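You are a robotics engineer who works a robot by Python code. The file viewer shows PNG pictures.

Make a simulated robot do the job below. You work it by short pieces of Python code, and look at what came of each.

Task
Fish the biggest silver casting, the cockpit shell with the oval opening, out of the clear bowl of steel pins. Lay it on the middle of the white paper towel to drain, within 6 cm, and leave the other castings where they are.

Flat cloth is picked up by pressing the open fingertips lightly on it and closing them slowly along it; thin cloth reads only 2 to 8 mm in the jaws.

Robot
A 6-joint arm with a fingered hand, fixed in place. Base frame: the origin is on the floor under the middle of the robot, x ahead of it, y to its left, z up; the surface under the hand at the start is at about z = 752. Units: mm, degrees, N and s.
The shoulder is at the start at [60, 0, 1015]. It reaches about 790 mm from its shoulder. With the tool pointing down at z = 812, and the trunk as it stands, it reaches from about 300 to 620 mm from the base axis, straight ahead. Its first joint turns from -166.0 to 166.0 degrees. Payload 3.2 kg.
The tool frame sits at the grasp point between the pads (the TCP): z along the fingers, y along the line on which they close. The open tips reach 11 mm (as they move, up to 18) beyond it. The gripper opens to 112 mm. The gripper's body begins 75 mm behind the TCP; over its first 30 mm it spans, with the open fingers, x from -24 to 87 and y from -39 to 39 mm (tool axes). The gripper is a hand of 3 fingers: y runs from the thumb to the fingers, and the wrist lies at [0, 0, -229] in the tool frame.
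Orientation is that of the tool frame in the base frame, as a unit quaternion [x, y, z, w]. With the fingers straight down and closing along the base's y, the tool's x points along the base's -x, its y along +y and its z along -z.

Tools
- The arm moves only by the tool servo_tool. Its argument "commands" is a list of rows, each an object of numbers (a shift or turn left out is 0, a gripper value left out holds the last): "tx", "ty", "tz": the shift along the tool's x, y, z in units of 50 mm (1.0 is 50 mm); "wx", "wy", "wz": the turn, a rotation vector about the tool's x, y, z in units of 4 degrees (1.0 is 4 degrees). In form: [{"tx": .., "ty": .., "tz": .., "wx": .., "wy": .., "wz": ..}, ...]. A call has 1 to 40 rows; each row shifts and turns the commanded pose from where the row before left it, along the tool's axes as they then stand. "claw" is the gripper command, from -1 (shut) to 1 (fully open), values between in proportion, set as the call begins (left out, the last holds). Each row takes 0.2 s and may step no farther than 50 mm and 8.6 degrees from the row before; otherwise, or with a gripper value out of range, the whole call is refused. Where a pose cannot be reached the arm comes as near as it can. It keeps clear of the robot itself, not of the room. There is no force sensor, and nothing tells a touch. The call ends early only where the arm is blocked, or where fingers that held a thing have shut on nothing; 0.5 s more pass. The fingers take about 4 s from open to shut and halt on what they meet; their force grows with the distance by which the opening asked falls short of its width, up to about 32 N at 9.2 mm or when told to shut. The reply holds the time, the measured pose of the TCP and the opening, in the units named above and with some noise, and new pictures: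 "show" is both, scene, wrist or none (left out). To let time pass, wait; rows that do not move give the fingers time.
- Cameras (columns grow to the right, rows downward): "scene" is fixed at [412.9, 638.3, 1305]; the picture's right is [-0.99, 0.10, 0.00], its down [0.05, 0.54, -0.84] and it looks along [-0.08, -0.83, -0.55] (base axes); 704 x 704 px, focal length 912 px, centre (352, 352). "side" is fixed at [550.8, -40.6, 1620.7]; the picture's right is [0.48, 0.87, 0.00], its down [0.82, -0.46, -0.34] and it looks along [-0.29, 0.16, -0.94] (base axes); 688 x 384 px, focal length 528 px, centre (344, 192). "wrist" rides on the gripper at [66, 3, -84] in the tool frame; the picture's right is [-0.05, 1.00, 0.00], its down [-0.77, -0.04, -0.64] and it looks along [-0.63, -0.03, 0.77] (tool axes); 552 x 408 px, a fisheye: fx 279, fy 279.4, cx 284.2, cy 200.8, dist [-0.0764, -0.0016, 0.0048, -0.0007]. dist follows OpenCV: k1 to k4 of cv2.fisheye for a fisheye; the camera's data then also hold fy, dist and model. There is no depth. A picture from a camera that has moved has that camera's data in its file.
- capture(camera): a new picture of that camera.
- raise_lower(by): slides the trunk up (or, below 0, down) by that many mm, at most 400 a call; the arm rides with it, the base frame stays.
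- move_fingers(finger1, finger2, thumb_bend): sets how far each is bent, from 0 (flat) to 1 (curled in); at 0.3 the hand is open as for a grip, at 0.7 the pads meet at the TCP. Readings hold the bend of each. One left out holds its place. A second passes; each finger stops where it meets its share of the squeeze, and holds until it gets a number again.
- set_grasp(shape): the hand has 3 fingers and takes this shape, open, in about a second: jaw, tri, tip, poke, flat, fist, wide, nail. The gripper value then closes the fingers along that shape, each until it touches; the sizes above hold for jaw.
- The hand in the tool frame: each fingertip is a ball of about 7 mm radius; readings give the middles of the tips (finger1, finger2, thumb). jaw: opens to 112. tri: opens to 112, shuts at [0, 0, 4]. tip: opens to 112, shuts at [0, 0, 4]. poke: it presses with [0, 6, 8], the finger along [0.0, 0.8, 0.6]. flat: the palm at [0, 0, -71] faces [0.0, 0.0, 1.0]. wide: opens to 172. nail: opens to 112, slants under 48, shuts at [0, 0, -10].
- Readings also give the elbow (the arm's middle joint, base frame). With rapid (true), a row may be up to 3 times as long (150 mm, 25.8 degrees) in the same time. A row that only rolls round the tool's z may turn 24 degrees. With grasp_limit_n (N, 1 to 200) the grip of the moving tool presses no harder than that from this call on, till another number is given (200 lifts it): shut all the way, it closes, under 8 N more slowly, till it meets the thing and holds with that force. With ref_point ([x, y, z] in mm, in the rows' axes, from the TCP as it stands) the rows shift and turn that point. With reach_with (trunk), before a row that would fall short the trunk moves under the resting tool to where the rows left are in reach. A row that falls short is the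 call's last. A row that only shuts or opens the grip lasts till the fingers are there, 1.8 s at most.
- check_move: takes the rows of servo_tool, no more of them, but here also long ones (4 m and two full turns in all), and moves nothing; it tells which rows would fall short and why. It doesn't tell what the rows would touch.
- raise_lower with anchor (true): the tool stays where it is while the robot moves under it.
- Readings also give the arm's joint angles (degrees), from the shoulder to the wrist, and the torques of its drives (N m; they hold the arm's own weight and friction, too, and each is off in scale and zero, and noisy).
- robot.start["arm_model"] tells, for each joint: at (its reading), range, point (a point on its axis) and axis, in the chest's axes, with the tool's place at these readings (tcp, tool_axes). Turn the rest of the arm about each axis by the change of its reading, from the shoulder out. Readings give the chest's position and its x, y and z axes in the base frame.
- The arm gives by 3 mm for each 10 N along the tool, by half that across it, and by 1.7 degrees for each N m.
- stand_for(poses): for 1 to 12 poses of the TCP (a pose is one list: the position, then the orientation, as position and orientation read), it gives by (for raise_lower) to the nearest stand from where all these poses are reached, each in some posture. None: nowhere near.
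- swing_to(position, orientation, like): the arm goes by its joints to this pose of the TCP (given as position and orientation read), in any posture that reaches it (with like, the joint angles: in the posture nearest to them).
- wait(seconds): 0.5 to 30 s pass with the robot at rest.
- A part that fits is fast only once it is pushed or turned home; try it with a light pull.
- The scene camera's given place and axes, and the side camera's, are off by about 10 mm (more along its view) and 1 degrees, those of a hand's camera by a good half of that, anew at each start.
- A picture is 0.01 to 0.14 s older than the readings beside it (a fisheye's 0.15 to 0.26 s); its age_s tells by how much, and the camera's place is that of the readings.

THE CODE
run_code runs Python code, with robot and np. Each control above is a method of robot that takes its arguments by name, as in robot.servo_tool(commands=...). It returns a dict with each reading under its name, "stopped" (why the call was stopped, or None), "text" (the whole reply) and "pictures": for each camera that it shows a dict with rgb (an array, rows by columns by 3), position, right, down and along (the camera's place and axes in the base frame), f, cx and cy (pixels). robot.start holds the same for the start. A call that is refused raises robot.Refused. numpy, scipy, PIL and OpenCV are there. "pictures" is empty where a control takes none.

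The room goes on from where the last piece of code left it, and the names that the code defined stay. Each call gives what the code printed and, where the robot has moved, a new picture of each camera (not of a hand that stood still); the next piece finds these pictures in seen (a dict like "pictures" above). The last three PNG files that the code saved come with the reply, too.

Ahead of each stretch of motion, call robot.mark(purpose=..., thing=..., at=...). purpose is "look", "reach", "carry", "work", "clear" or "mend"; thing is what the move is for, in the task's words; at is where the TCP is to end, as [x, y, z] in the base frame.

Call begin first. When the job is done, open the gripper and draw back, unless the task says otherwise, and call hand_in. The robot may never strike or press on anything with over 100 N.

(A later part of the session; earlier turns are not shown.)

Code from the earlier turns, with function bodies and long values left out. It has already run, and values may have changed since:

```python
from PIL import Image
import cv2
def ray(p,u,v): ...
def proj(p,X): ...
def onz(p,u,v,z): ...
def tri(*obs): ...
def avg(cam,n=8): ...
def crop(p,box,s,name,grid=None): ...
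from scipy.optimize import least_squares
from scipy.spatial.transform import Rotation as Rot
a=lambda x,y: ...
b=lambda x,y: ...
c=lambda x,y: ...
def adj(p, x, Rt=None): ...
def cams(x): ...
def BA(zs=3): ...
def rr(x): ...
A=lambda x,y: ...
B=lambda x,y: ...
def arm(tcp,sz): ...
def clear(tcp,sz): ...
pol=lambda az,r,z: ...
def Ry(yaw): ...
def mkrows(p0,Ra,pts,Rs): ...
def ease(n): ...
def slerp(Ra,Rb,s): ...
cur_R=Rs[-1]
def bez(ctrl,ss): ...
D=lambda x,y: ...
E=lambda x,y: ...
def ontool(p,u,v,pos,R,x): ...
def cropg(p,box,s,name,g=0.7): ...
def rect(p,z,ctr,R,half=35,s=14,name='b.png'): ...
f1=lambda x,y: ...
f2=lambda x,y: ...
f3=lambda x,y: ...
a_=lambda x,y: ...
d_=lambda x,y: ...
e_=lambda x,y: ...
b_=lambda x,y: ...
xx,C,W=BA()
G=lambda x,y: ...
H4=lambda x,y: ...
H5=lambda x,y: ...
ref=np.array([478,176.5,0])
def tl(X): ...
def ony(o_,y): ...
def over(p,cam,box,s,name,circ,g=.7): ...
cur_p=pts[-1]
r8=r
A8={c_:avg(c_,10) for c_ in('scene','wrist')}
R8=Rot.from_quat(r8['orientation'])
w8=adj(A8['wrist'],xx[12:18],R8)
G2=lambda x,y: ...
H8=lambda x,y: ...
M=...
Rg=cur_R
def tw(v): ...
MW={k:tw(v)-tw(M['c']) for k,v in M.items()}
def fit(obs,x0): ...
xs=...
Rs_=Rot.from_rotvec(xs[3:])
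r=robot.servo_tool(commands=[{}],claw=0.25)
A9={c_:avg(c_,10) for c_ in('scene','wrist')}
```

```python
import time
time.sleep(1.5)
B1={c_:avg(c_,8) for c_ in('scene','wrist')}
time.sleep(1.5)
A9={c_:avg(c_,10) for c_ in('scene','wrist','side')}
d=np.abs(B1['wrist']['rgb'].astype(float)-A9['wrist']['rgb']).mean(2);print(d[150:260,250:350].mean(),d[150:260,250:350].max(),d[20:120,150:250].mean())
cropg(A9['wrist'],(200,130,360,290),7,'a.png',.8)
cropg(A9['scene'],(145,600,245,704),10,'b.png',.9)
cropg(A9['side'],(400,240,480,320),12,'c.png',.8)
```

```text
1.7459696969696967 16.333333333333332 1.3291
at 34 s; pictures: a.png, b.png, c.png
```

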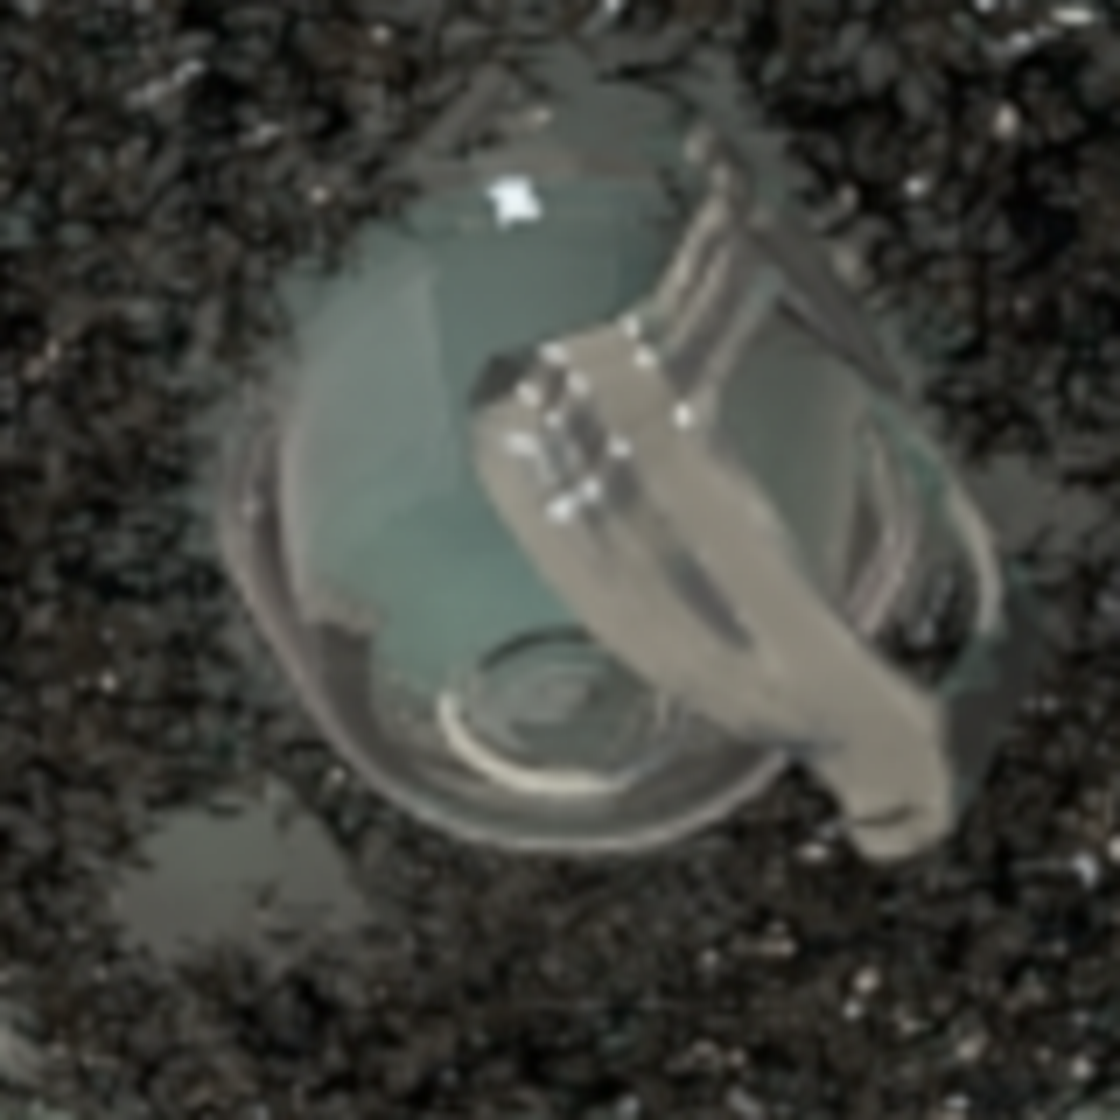

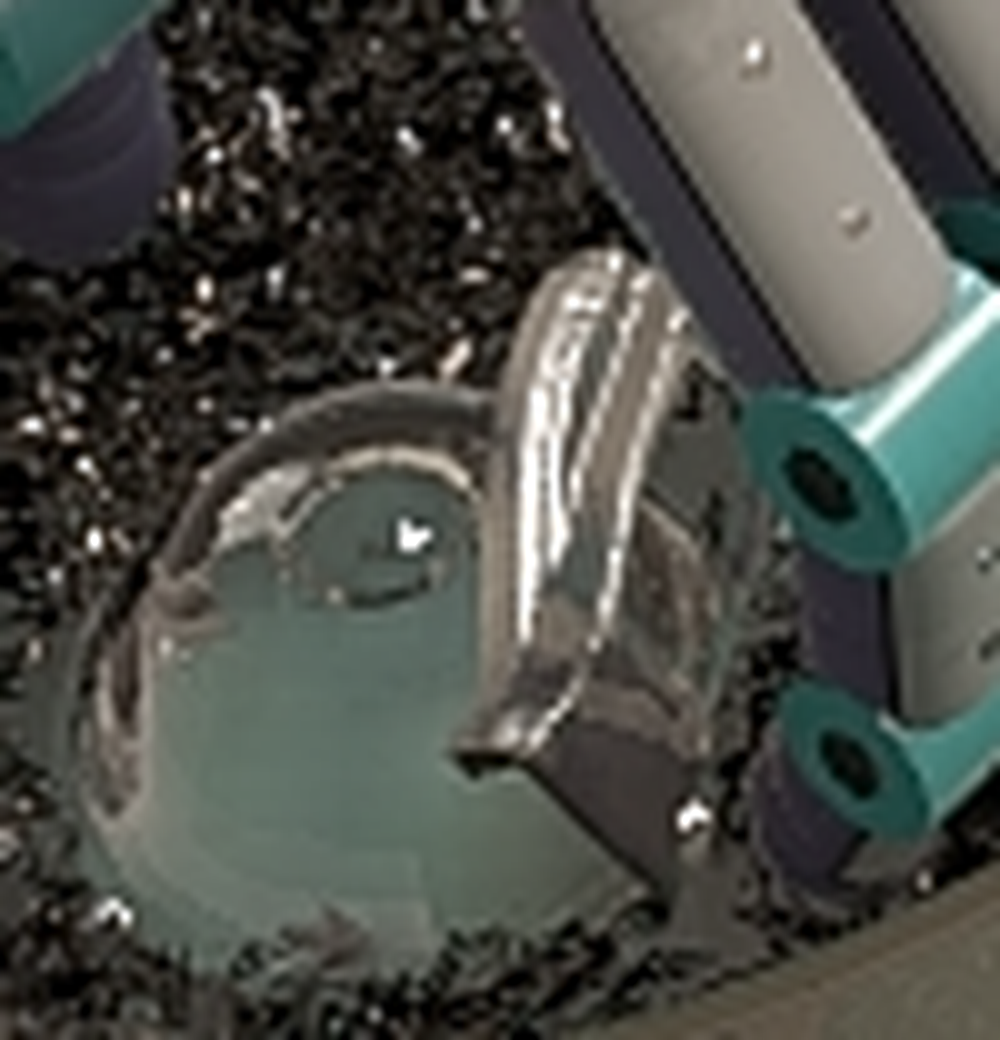

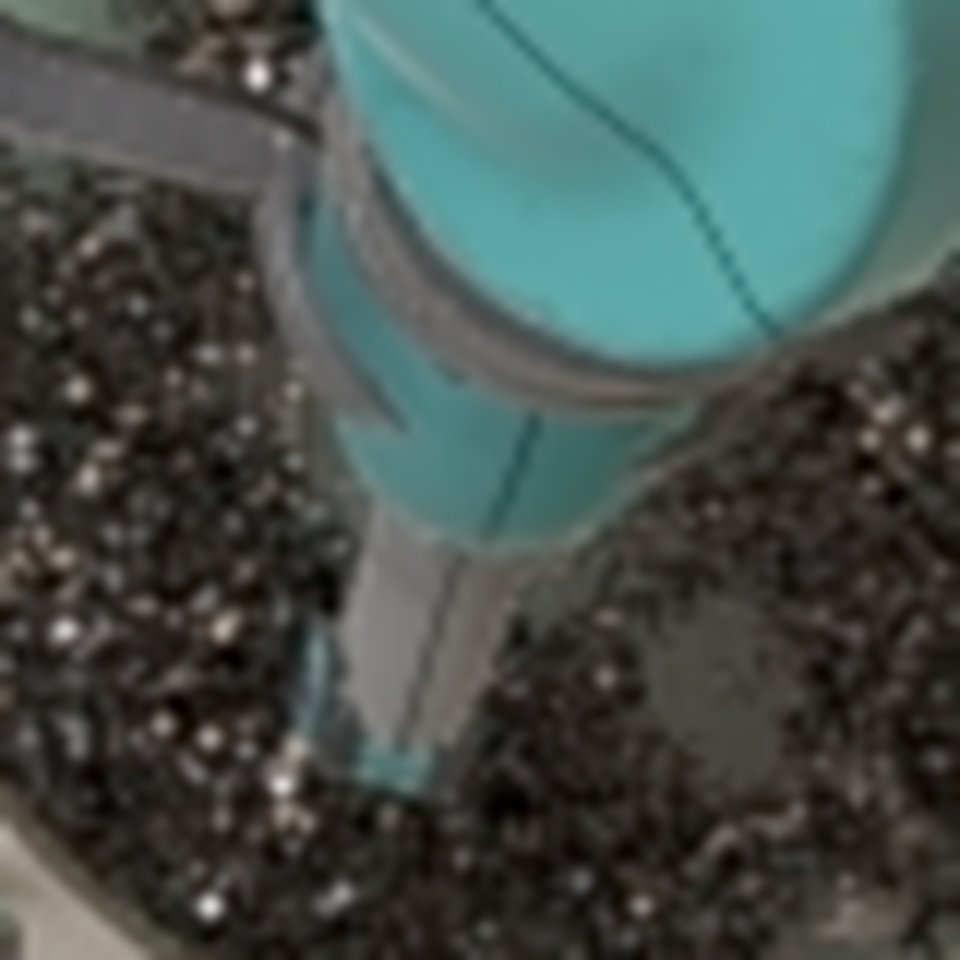

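```python
w9=adj(A9['wrist'],xx[12:18],R8)
G3=lambda x,y:(C['sc'],145+x/10,600+y/10); H9=lambda x,y:(w9,200+x/7,130+y/7)
for nm,o in [('FL',[G3(525,762),H9(950,835)]),('FR',[G3(670,912),H9(1050,625)]),('FLb',[G3(452,752),H9(868,858)]),('oRL',[G3(692,355),H9(705,432)])]:
    X,e=tri(*o);print(nm,X,e,tl(X))
xs=fit([('FL',G3(525,762)),('FR',G3(670,912)),('FLb',G3(452,752)),('oRL',G3(692,355)),('FL',H9(950,835)),('FR',H9(1050,625)),('FLb',H9(868,858)),('oRL',H9(705,432)),('oRR',H9(778,300)),('RR',H9(725,195)),('RL',H9(640,320)),('RLb',H9(475,400))],np.r_[xs[:3],Rs_.as_rotvec()])
Rs_=Rot.from_rotvec(xs[3:]); SW={k:xs[:3]+Rs_.apply(MW[k]) for k in MW}
for k in MW: print(k,tl(SW[k]),SW[k].round(1))
print('axes',[ (Rg.inv().apply(Rs_.apply(Rg.apply(e)))*[1,1,-1]).round(3) for e in([-1,0,0],[0,1,0],[0,0,-1])])
def overp(p,cam,box,s,name,Pts,g=.7):
    q=(255*(p['rgb']/255.)**g).astype(np.uint8); im=np.array(Image.fromarray(q).crop(box).resize(((box[2]-box[0])*s,(box[3]-box[1])*s),Image.LANCZOS))
    for k,X in Pts.items():
        u,v=(proj(cam,X)[0]-box[:2])*s; cv2.circle(im,(int(u),int(v)),4,(255,0,0),-1); cv2.putText(im,k,(int(u)+5,int(v)),0,.6,(255,255,0),1)
    Image.fromarray(im).save(name)
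overp(A9['wrist'],w9,(220,130,380,290),7,'a.png',SW,.6);overp(A9['scene'],C['sc'],(145,600,245,704),10,'b.png',SW)
```

```text
FL [475.9 208.2 774.3] [0.9, 0.9] [-22.7  22.2 774.3]
FR [466.9 210.7 759.8] [0.8, 0.8] [-18.7  30.7 759.8]
FLb [481.  206.5 774. ] [1.0, 1.0] [-24.7  17.2 774. ]
oRL [465.4 173.7 774.2] [1.5, 1.5] [ 10.3   7.7 774.2]
[[-1.9, -1.0], [-1.2, -3.6], [-3.2, 0.7], [-2.3, 0.6], [0.4, -0.9], [0.4, -0.0], [0.4, 0.1], [2.4, -3.7], [1.2, -0.1], [0.4, -1.8], [-0.6, 0.5], [-5.4, 3.3]]
oRL [ 10.    7.5 772.9] [465.8 173.7 772.9]
oRR [ 12.4  11.4 766.8] [461.3 174.5 766.8]
RL [ 16.4   3.3 774.2] [464.9 166.2 774.2]
RR [ 19.5   8.4 766.2] [459.  167.1 766.2]
FL [-22.7  21.7 774.4] [476.3 207.8 774.4]
FR [-17.7  29.8 761.5] [466.9 209.3 761.5]
FLb [-26.   16.6 773.6] [482.3 207.1 773.6]
FRb [-19.2  27.8 755.9] [469.3 209.2 755.9]
RLb [  9.3  -7.4 772.1] [477.6 164.6 772.1]
RRb [ 16.1   3.8 754.5] [464.6 166.7 754.5]
WL [ -2.4  -1.6 774.2] [480.8 177.3 774.2]
WR [  6.   12.1 752.8] [464.9 179.9 752.8]
shL [ -2.1   3.2 775.1] [476.9 180.2 775.1]
shR [  5.1  14.9 756.6] [463.3 182.3 756.6]
oL [ -7.2  14.5 773.4] [471.7 191.4 773.4]
oR [ -3.4  20.6 763.7] [464.6 192.5 763.7]
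NL [-18.7  12.3 772.4] [480.9 198.7 772.4]
NR [-12.5  22.4 756.4] [469.1 200.6 756.4]
c [ -2.4  12.2 766.3] [470.3 186.3 766.3]
axes [array([-0.871,  0.491, -0.028]), array([ 0.313,  0.509, -0.802]), array([0.379, 0.707, 0.597])]
at 34 s; pictures: a.png, b.png
```

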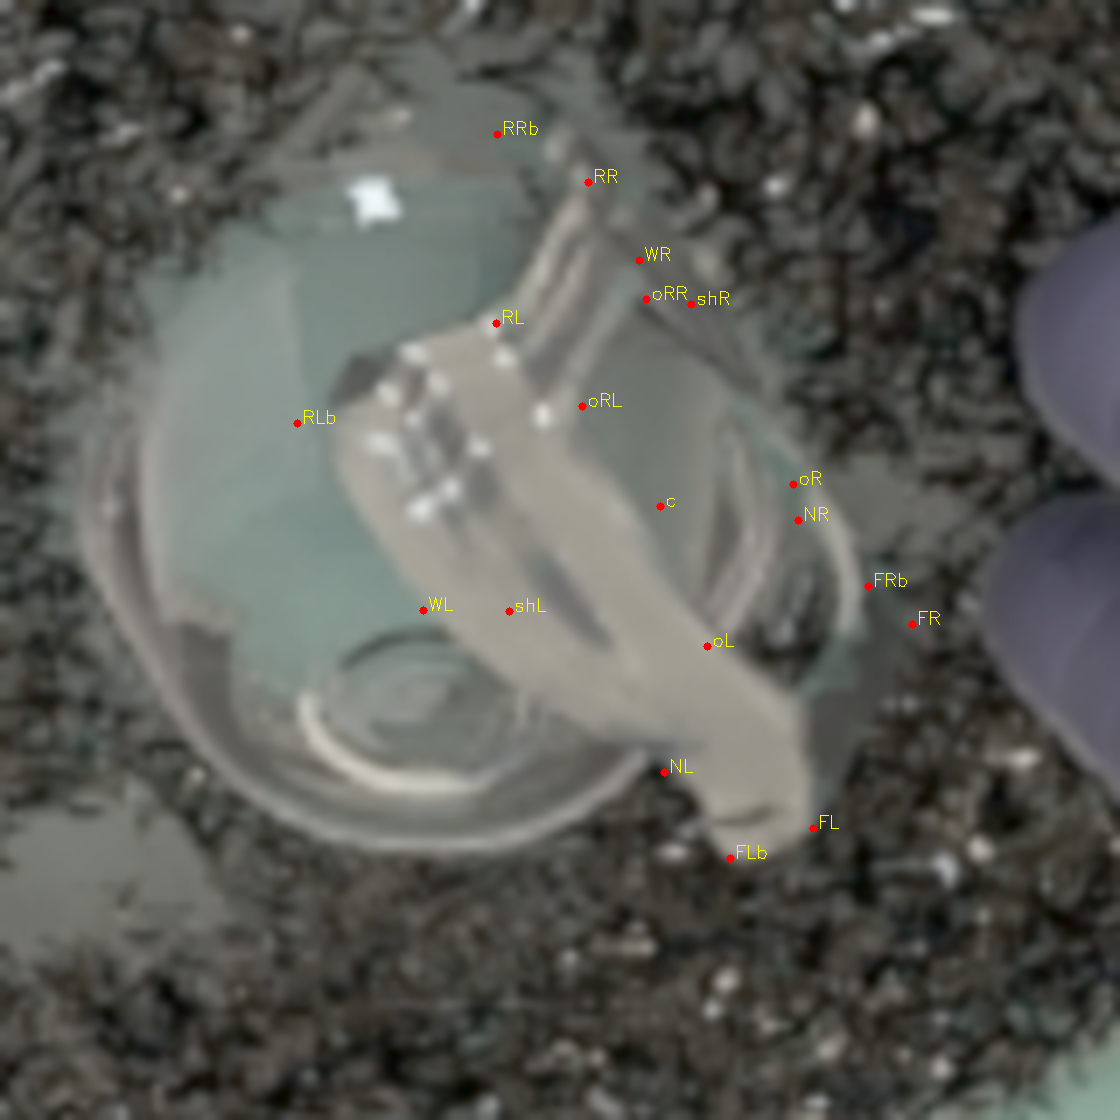

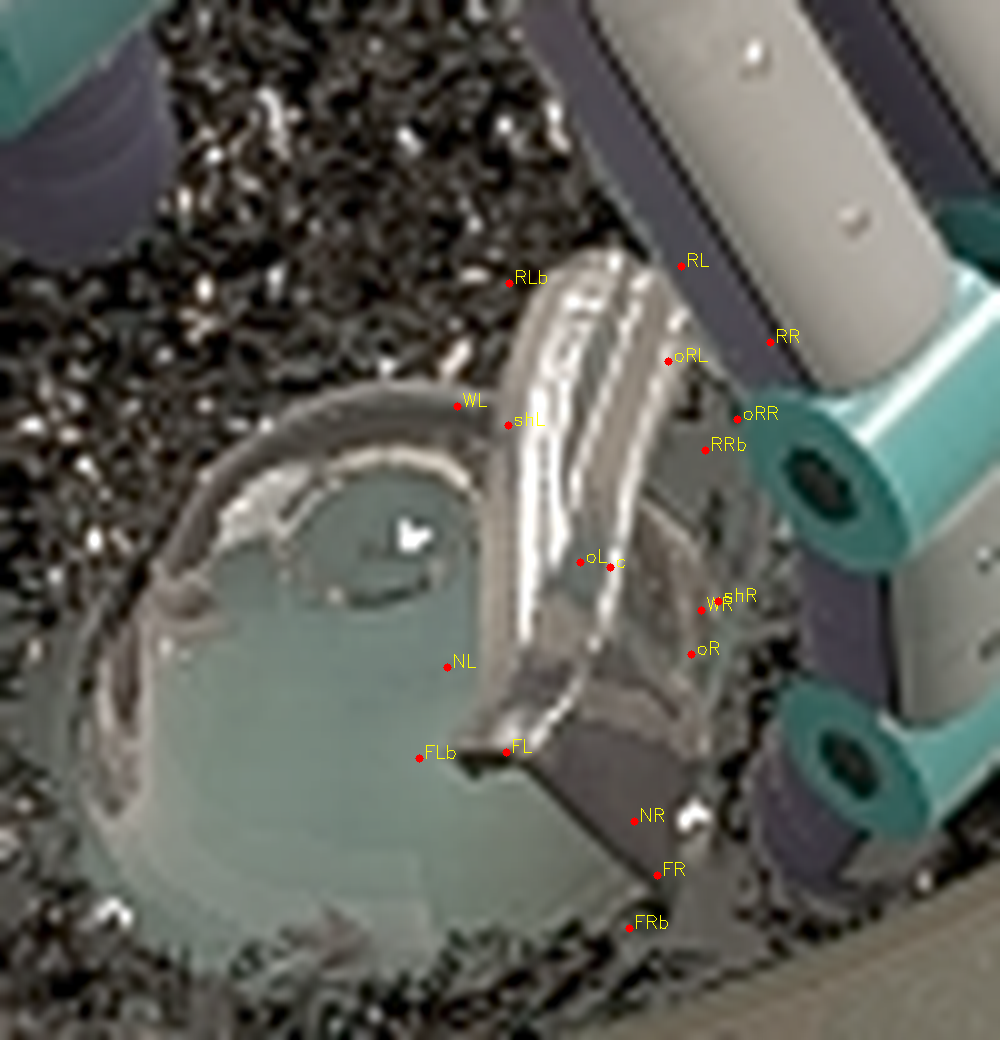

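```python
tgt=np.array([461.0,186.6,775.0]); Rn=Ry(-1.4)
robot.mark(purpose="mend",thing="cockpit shell casting",at=tgt.tolist())
s=ease(10); pts=[cur_p+(tgt-cur_p)*u for u in s]; Rs=[slerp(cur_R,Rn,u) for u in s]
r=robot.servo_tool(commands=mkrows(cur_p,cur_R,pts,Rs)); cur_p=tgt;cur_R=Rn; print(r['text']); r10=r
A10={c_:avg(c_,10) for c_ in('scene','wrist','side')}
cropg(A10['wrist'],(150,130,420,290),5,'a.png',.7)
cropg(A10['scene'],(145,570,265,704),8,'b.png',.7)
```

```text
clock: 36.6
position: [462.4, 186.5, 776.3]
orientation: [0.015, 1.0, 0.001, 0.002]
width: 67.8
shape: jaw
bend: [0.45, 0.45, 0.46]
fingertips: [[10.1, 41.5, 3.8], [-9.8, 39.9, 3.8], [0.2, -43.1, 3.9]]
joint angles: [-24.9, 31.1, 0.0, 75.3, -25.5, 87.1, -88.8]
joint torques: [-0.01, -12.06, -0.44, -3.47, 0.03, 0.08, -0.13]
elbow: [223.1, 75.4, 1047.2]
joints allow a turn about the tool's z of: [260.0, -80.0]
trunk travel left (down, up): [-293.0, 297.0]
chest position: [-0.6, 0.4, 809.8]
chest axes: [[1.0, 0.0, -0.0001], [0.0, 1.0, -0.0002], [0.0001, 0.0002, 1.0]]
at 37 s; pictures: scene, wrist, side, a.png, b.png
```

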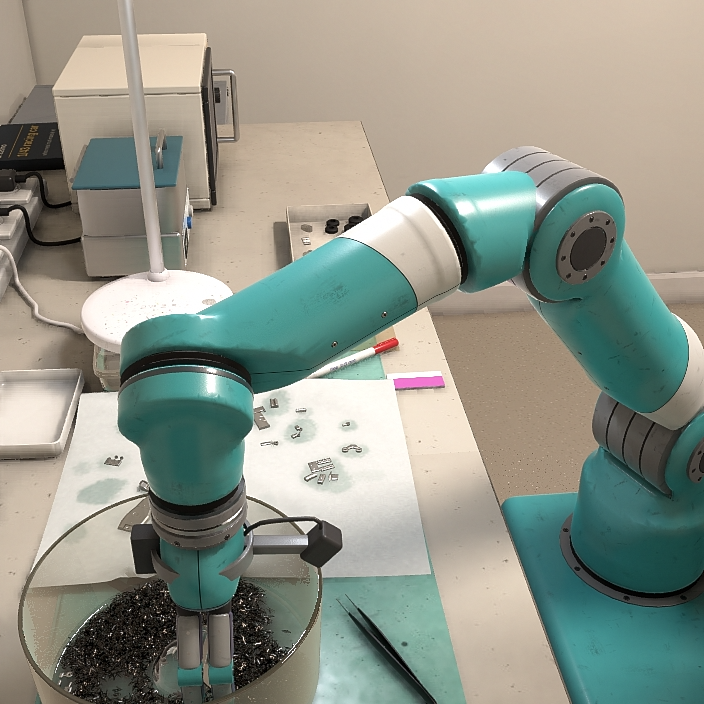

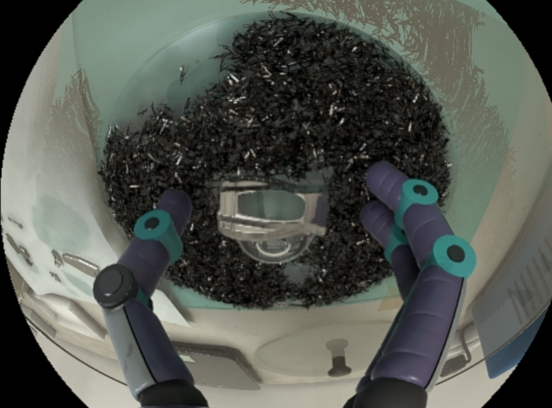

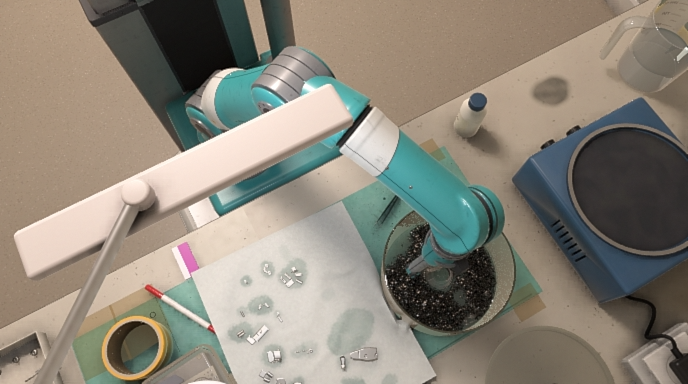

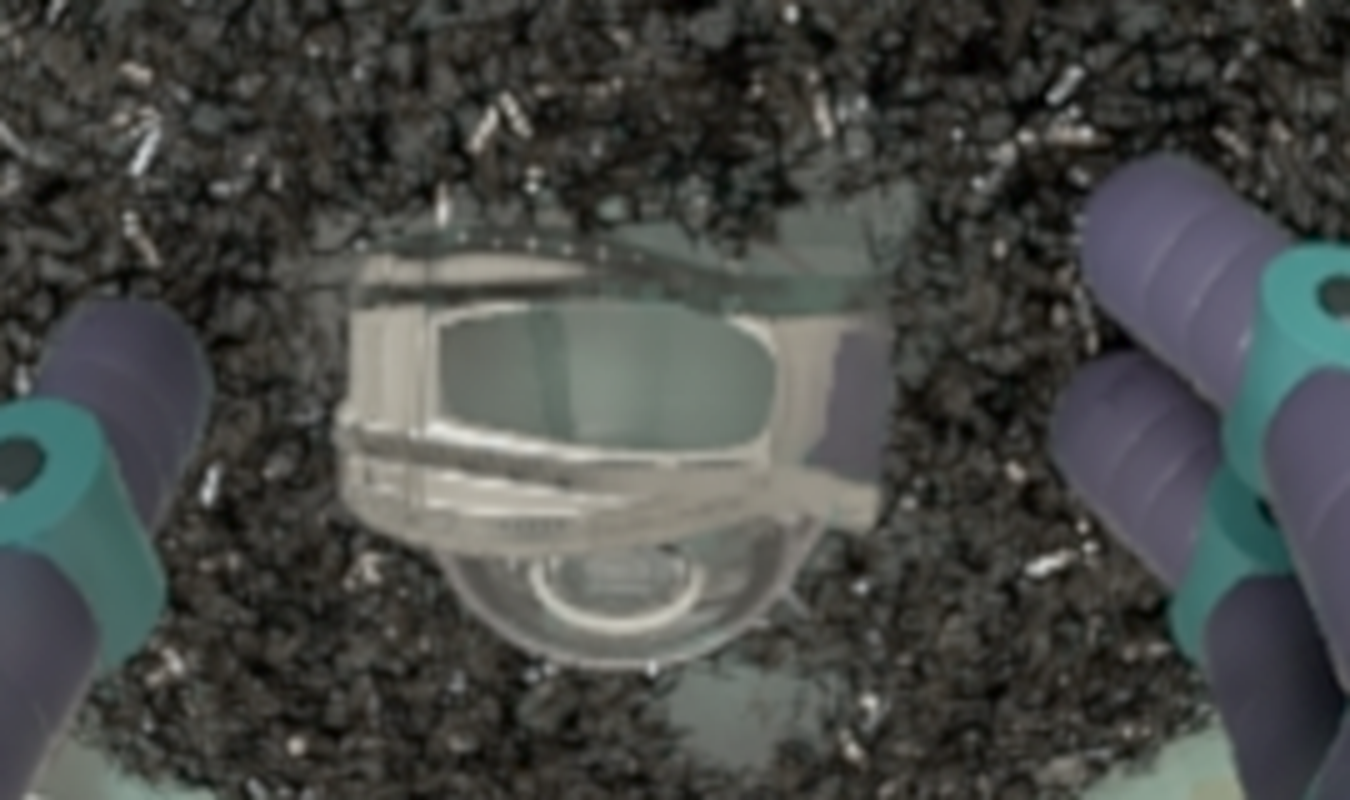

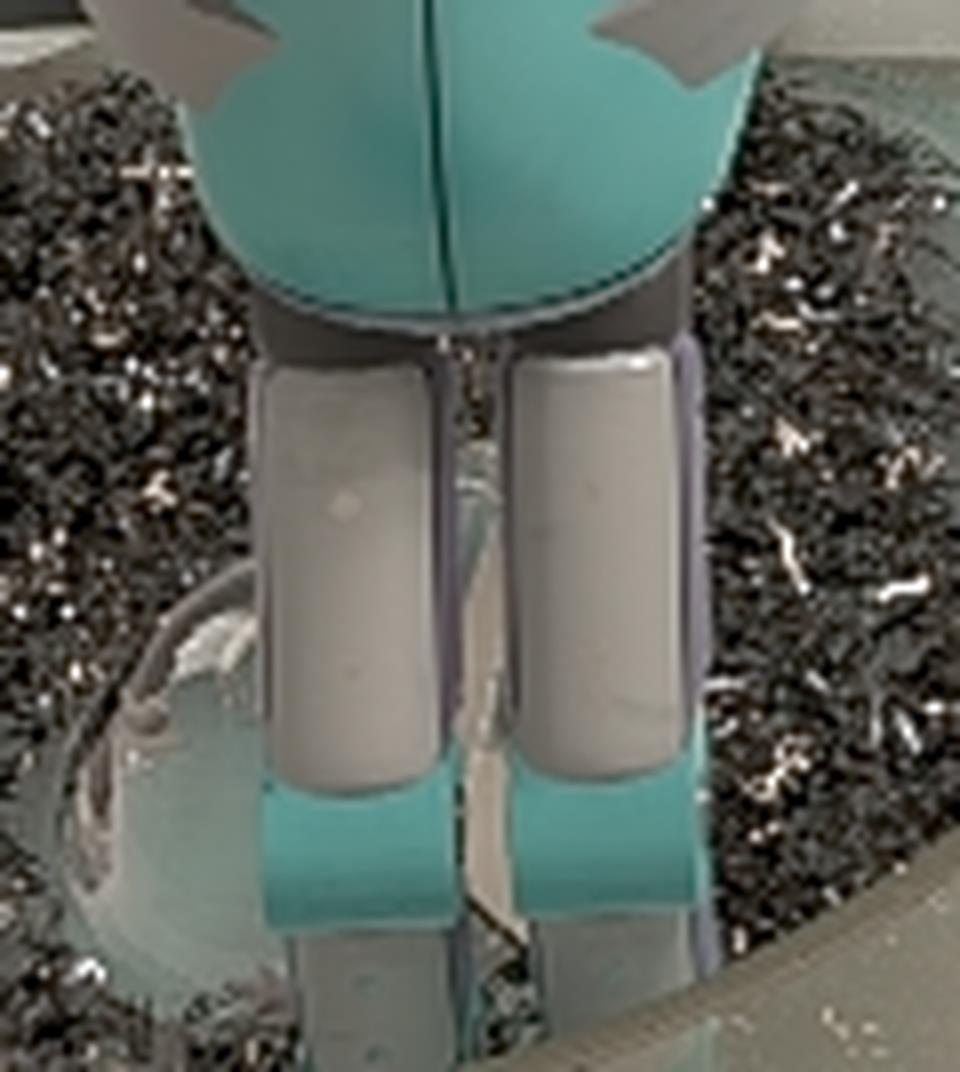

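```python
R10=Rot.from_quat(r10['orientation']); w10=adj(A10['wrist'],xx[12:18],R10); p10=np.array(r10['position'])
print((A10['wrist']['position']-R10.apply([66,3,-84])).round(1))
H10=lambda x,y:(w10,150+x/5,130+y/5); G4=lambda x,y:(C['sc'],145+x/8,570+y/8)
tt=lambda X:R10.inv().apply(np.array(X)-p10).round(1)
Q={}
for nm,o in [('FL',[G3(525,762),H10(880,490),H9(950,835)]),('FR',[G3(670,912),H10(890,312),H9(1050,625)]),('FLb',[G3(452,752),H10(873,528),H9(868,858)]),('oRL',[G3(692,355),H10(440,412),H9(705,432)])]:
    print(nm,'sc+w10',tt(tri(*o[:2])[0]),tri(*o[:2])[1],'w9+w10',tt(tri(*o[1:])[0]),tri(*o[1:])[1],'all',tt(tri(*o)[0]))
for nm,o in [('oRR',[H10(440,328),H9(778,300)]),('RL',[H10(345,422),H9(640,320)]),('RR',[H10(352,308),H9(725,195)])]:
    print(nm,'w9+w10',tt(tri(*o)[0]),tri(*o)[1])
def onax(o_,k,val):
    o,d=ray(*o_);o=R10.inv().apply(o-p10);d=R10.inv().apply(d);return (o+d*(val-o[k])/d[k]).round(1)
print('hand mid in scene',onax(G4(487,850),1,62),onax(G4(450,300),1,36),onax(G4(432,100),1,37))
for z in(4,6,8): print(z,[onax(H10(*q),2,z) for q in[(1169,239),(1126,428),(129,381)]])
print('cam in tool',tt(w10['position']))
```

```text
[462.1 187.5 774.8]
FL sc+w10 [-12.8  20.3   3.7] [1.0, 1.0] w9+w10 [-12.   19.6   0.5] [0.9, 0.9] all [-12.8  20.9   2.3]
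FR sc+w10 [-4.3 22.6 17.3] [1.7, 1.7] w9+w10 [-3.2 21.3 13.3] [0.1, 0.1] all [-4.  23.1 16.2]
FLb sc+w10 [-17.6  19.6   3.4] [0.6, 0.6] w9+w10 [-18.1  19.4   2.2] [0.8, 0.8] all [-17.9  19.9   2.7]
oRL sc+w10 [ -2.5 -14.2   3.6] [0.8, 0.8] w9+w10 [ -3.3 -14.1   1.5] [1.3, 1.3] all [ -3.  -13.5   2.3]
oRR w9+w10 [  1.8 -14.3   6.8] [0.5, 0.5]
RL w9+w10 [ -1.5 -21.5   0.2] [0.4, 0.4]
RR w9+w10 [  3.9 -20.9   6.9] [0.6, 0.6]
hand mid in scene [ -0.1  62.  -47.5] [ -1.7  36.  -81.2] [  -1.1   37.  -104.7]
4 [array([ 9.9, 40.8,  4. ]), array([-8.9, 40.3,  4. ]), array([  0.7, -40.7,   4. ])]
6 [array([ 8.5, 41.6,  6. ]), array([-10.7,  41.1,   6. ]), array([ -0.9, -41.8,   6. ])]
8 [array([ 7.1, 42.5,  8. ]), array([-12.6,  41.9,   8. ]), array([ -2.6, -43. ,   8. ])]
cam in tool [ 66.9   6.6 -76.9]
at 37 s; pictures: none, as the robot has not moved
```

```python
tgt=cur_p+cur_R.apply([-0.4,0,1.8])
robot.mark(purpose="mend",thing="cockpit shell casting",at=tgt.round(1).tolist())
r=robot.servo_tool(commands=mkrows(cur_p,cur_R,[tgt],[cur_R])+[{},{}],claw=-1,grasp_limit_n=5); cur_p=tgt; print(r['text']); r11=r
A11={c_:avg(c_,6) for c_ in('scene','wrist')}
cropg(A11['wrist'],(150,130,420,290),5,'a.png',.7)
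cropg(A11['scene'],(145,570,265,704),8,'b.png',.7)
```

```text
clock: 38.4
position: [462.8, 187.1, 774.6]
orientation: [0.015, 1.0, 0.001, 0.003]
width: 51.3
shape: jaw
bend: [0.53, 0.53, 0.5]
fingertips: [[9.9, 31.4, 4.1], [-9.5, 31.1, 3.7], [-0.9, -35.3, 3.8]]
joint angles: [-24.9, 31.2, 0.0, 75.6, -25.3, 86.6, -88.7]
joint torques: [0.07, -12.59, -0.33, -3.39, 0.03, 0.09, -0.08]
elbow: [223.1, 75.4, 1047.2]
joints allow a turn about the tool's z of: [260.0, -80.0]
trunk travel left (down, up): [-293.0, 297.0]
chest position: [-0.7, 0.4, 809.8]
chest axes: [[1.0, 0.0, 0.0], [0.0, 1.0, -0.0001], [0.0, 0.0001, 1.0]]
at 39 s; pictures: scene, wrist, side, a.png, b.png
```

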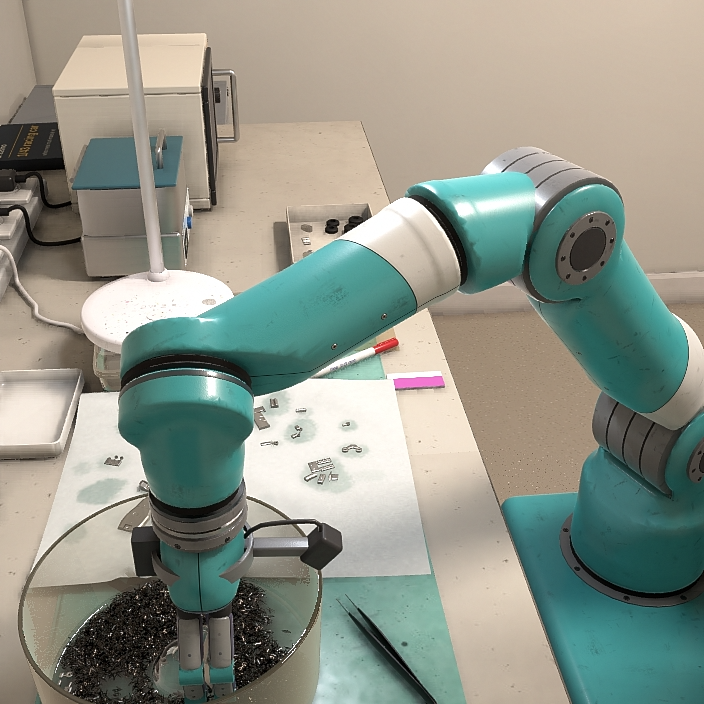

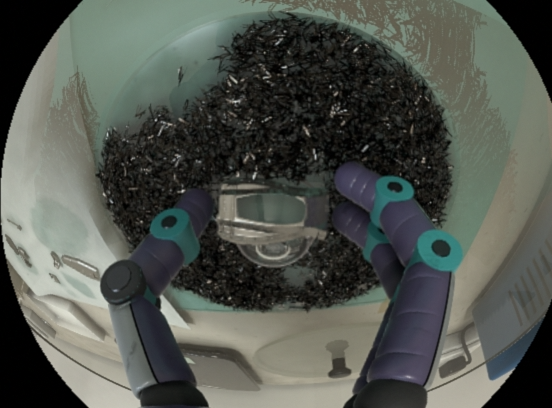

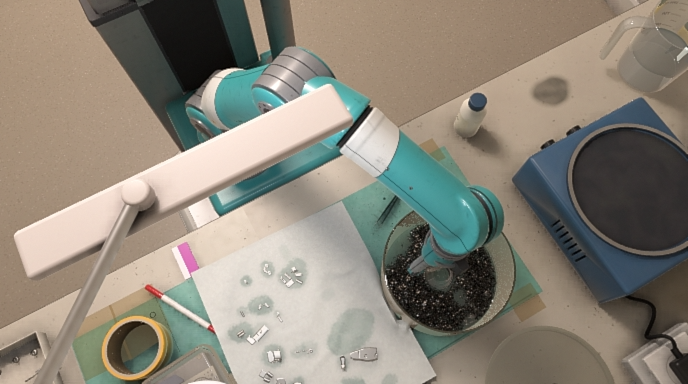

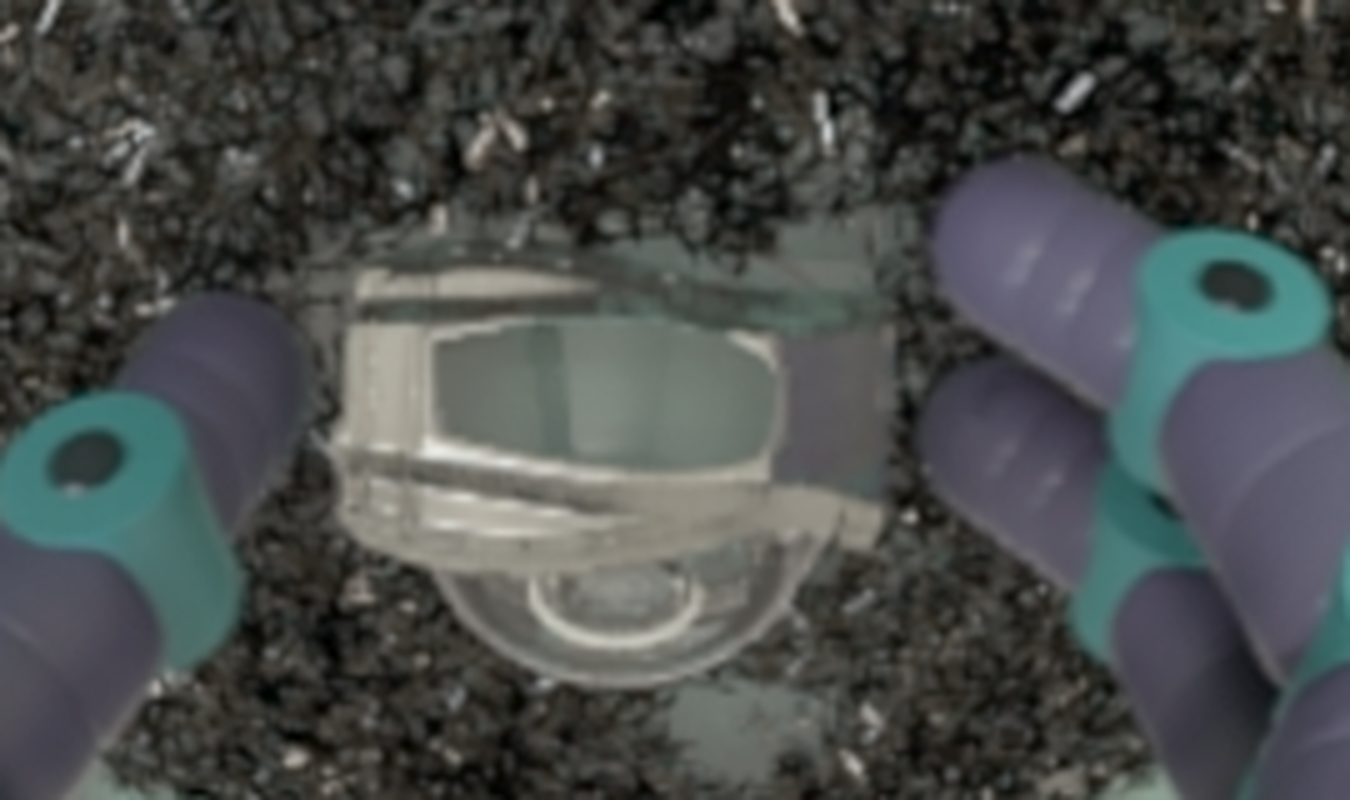

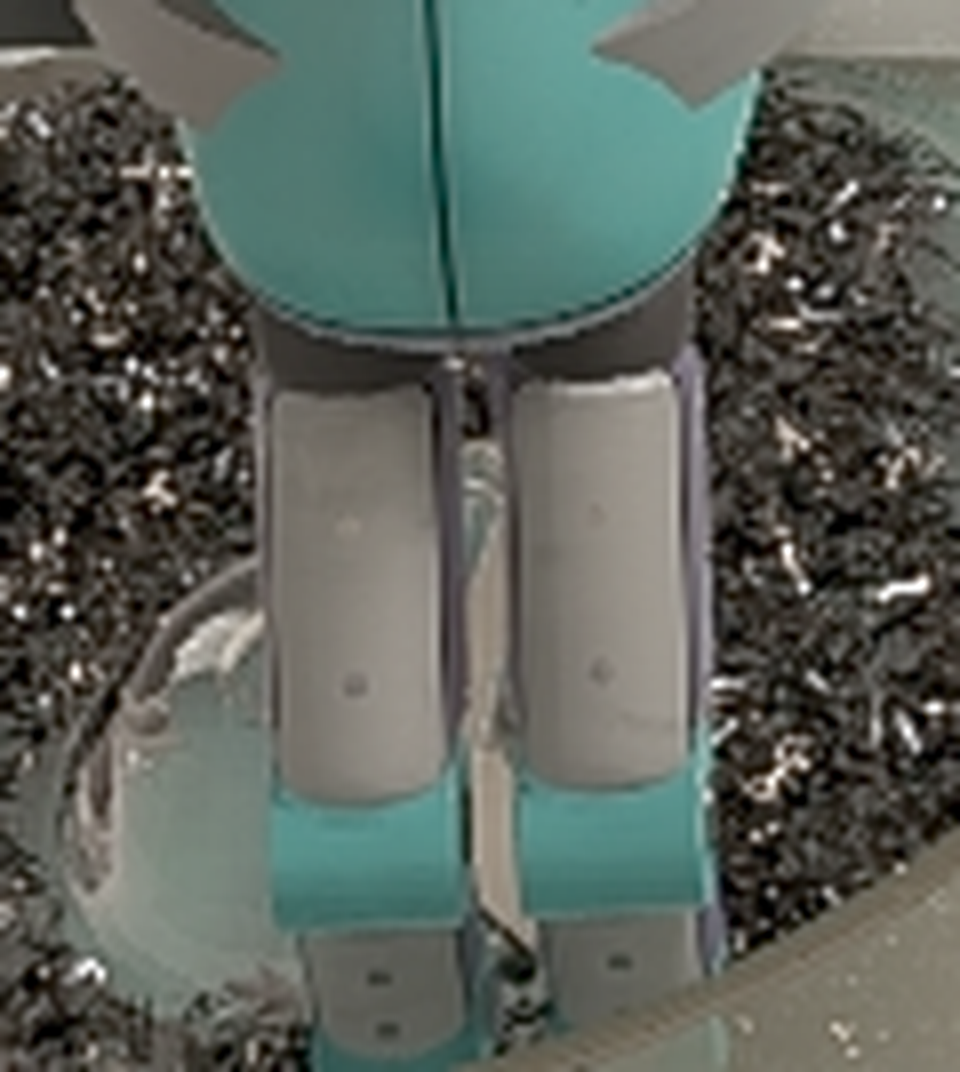

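```python
r=robot.wait(seconds=2); print(r['text']); r11=r
A11={c_:avg(c_,6) for c_ in('scene','wrist')}
cropg(A11['wrist'],(150,130,420,290),5,'a.png',.7)
cropg(A11['scene'],(145,570,265,704),8,'b.png',.7)
```

```text
clock: 42.8
position: [462.8, 187.1, 774.6]
orientation: [0.015, 1.0, 0.001, 0.003]
width: 26.5
shape: jaw
bend: [0.74, 0.56, 0.57]
fingertips: [[9.7, -2.1, 3.0], [-10.2, 27.5, 3.9], [0.5, -25.6, 2.9]]
joint angles: [-24.9, 31.2, 0.0, 75.6, -25.3, 86.6, -88.7]
joint torques: [0.05, -12.43, -0.4, -3.36, 0.02, 0.08, -0.08]
elbow: [223.1, 75.4, 1047.2]
trunk travel left (down, up): [-293.0, 297.0]
chest position: [-0.7, 0.4, 809.8]
chest axes: [[1.0, 0.0, 0.0], [0.0, 1.0, -0.0001], [0.0, 0.0001, 1.0]]
at 43 s; pictures: scene, wrist, side, a.png, b.png
```

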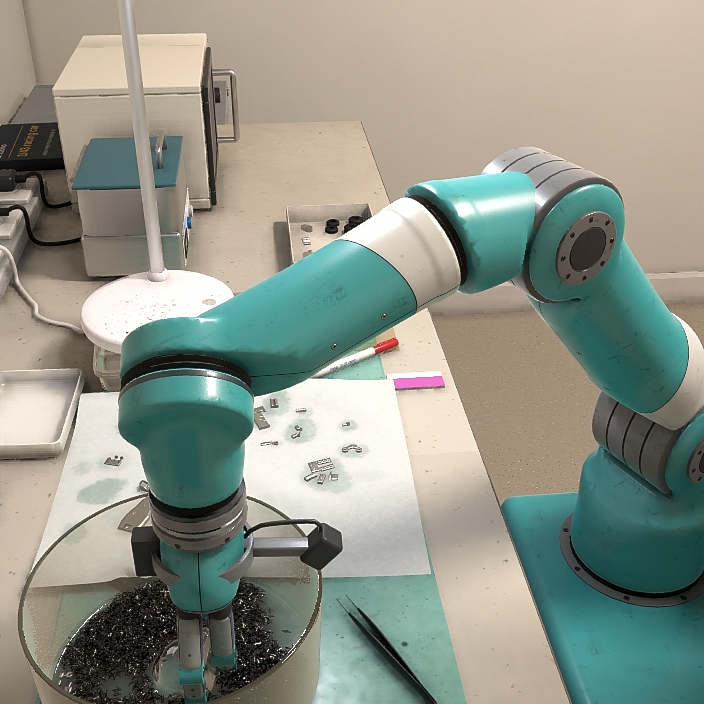

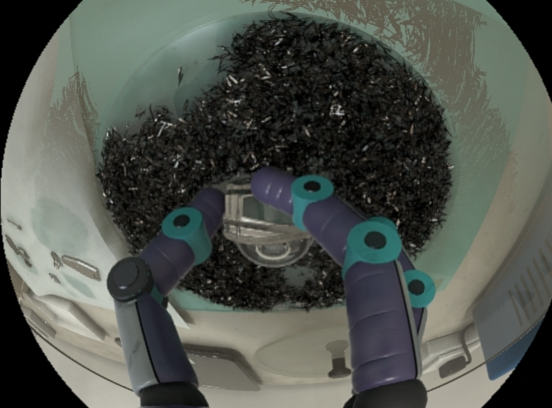

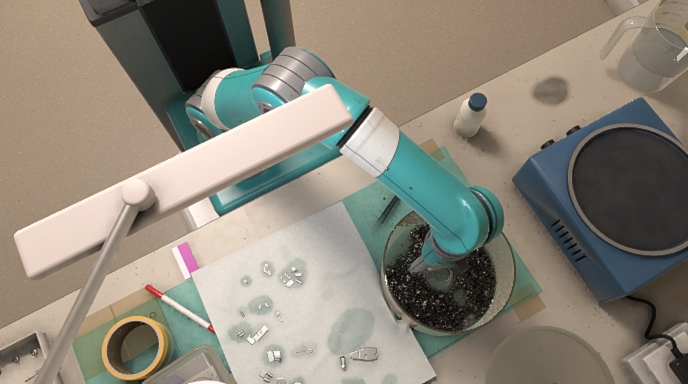

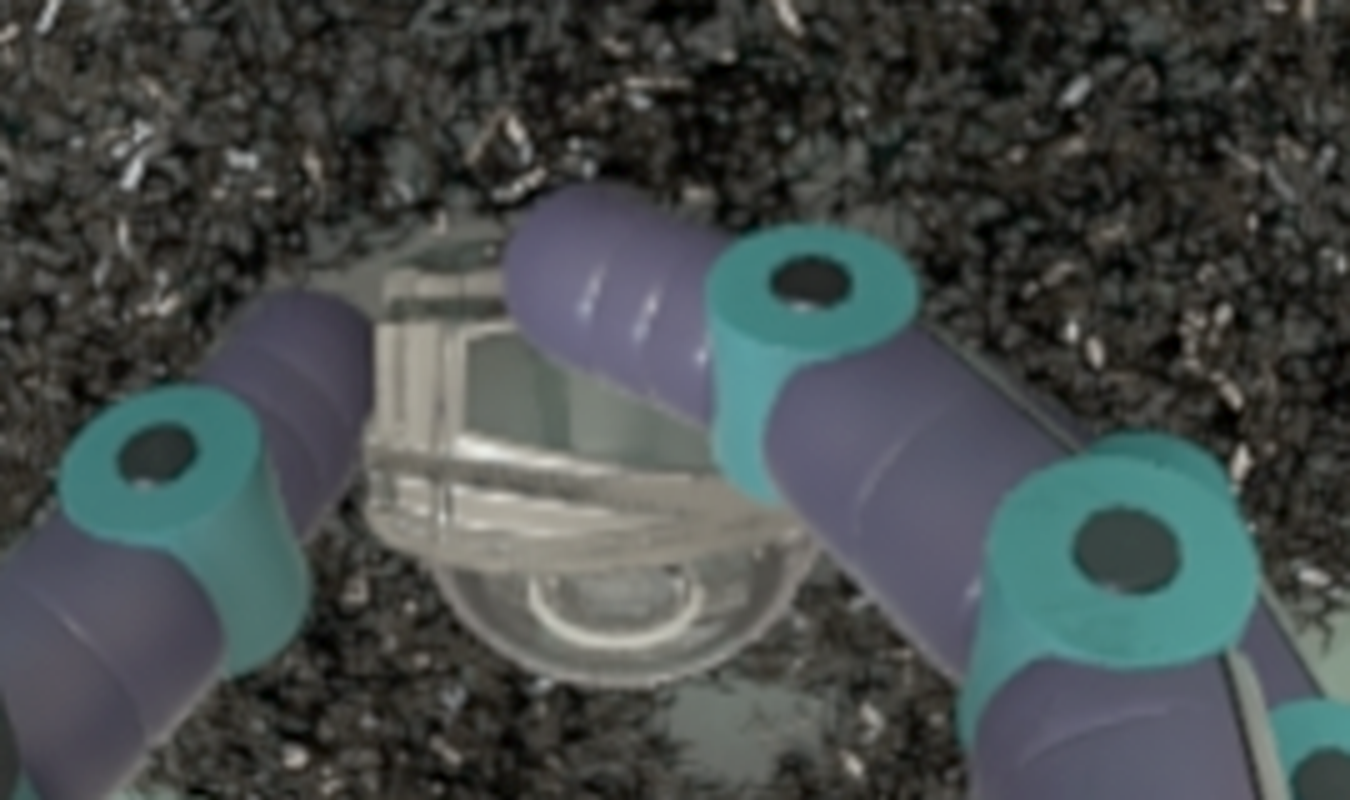

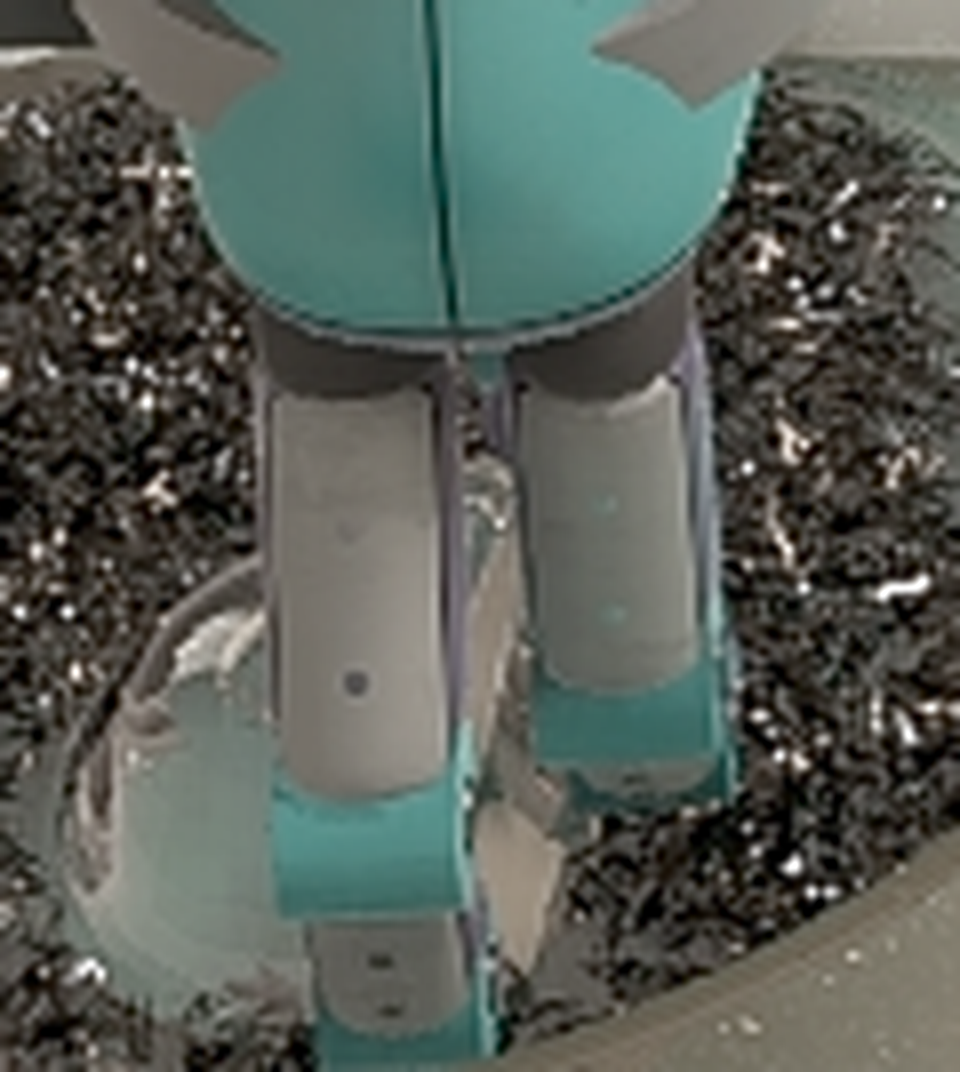

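```python
robot.mark(purpose="carry",thing="cockpit shell casting",at=[445,-25,761])
pts=[cur_p+d for d in([-.7,0,2],[-1.3,0,6],[-1.5,0,12],[-1.5,0,19],[-1,0,26],[0,0,31])]
r=robot.servo_tool(commands=mkrows(cur_p,cur_R,pts,[cur_R]*6)); cur_p=pts[-1]; print(r['text']); r12=r
A12={c_:avg(c_,6) for c_ in('scene','wrist')}
cropg(A12['wrist'],(150,130,420,290),5,'a.png',.7)
cropg(A12['scene'],(145,570,265,704),8,'b.png',.7)
```

```text
clock: 44.7
position: [463.1, 186.8, 803.8]
orientation: [0.015, 1.0, 0.001, 0.003]
width: 26.5
shape: jaw
bend: [0.74, 0.56, 0.57]
fingertips: [[9.7, -2.1, 3.0], [-10.2, 27.5, 3.9], [0.5, -25.6, 2.9]]
joint angles: [-24.9, 30.6, 0.0, 69.9, -28.6, 94.7, -92.0]
joint torques: [-0.17, -12.01, -0.37, -3.48, 0.0, 0.08, -0.09]
elbow: [224.7, 76.7, 1049.6]
joints allow a turn about the tool's z of: [260.0, -80.0]
trunk travel left (down, up): [-293.0, 297.0]
chest position: [-0.7, 0.4, 809.8]
chest axes: [[1.0, 0.0, 0.0], [0.0, 1.0, -0.0001], [0.0, 0.0001, 1.0]]
at 45 s; pictures: scene, wrist, side, a.png, b.png
```

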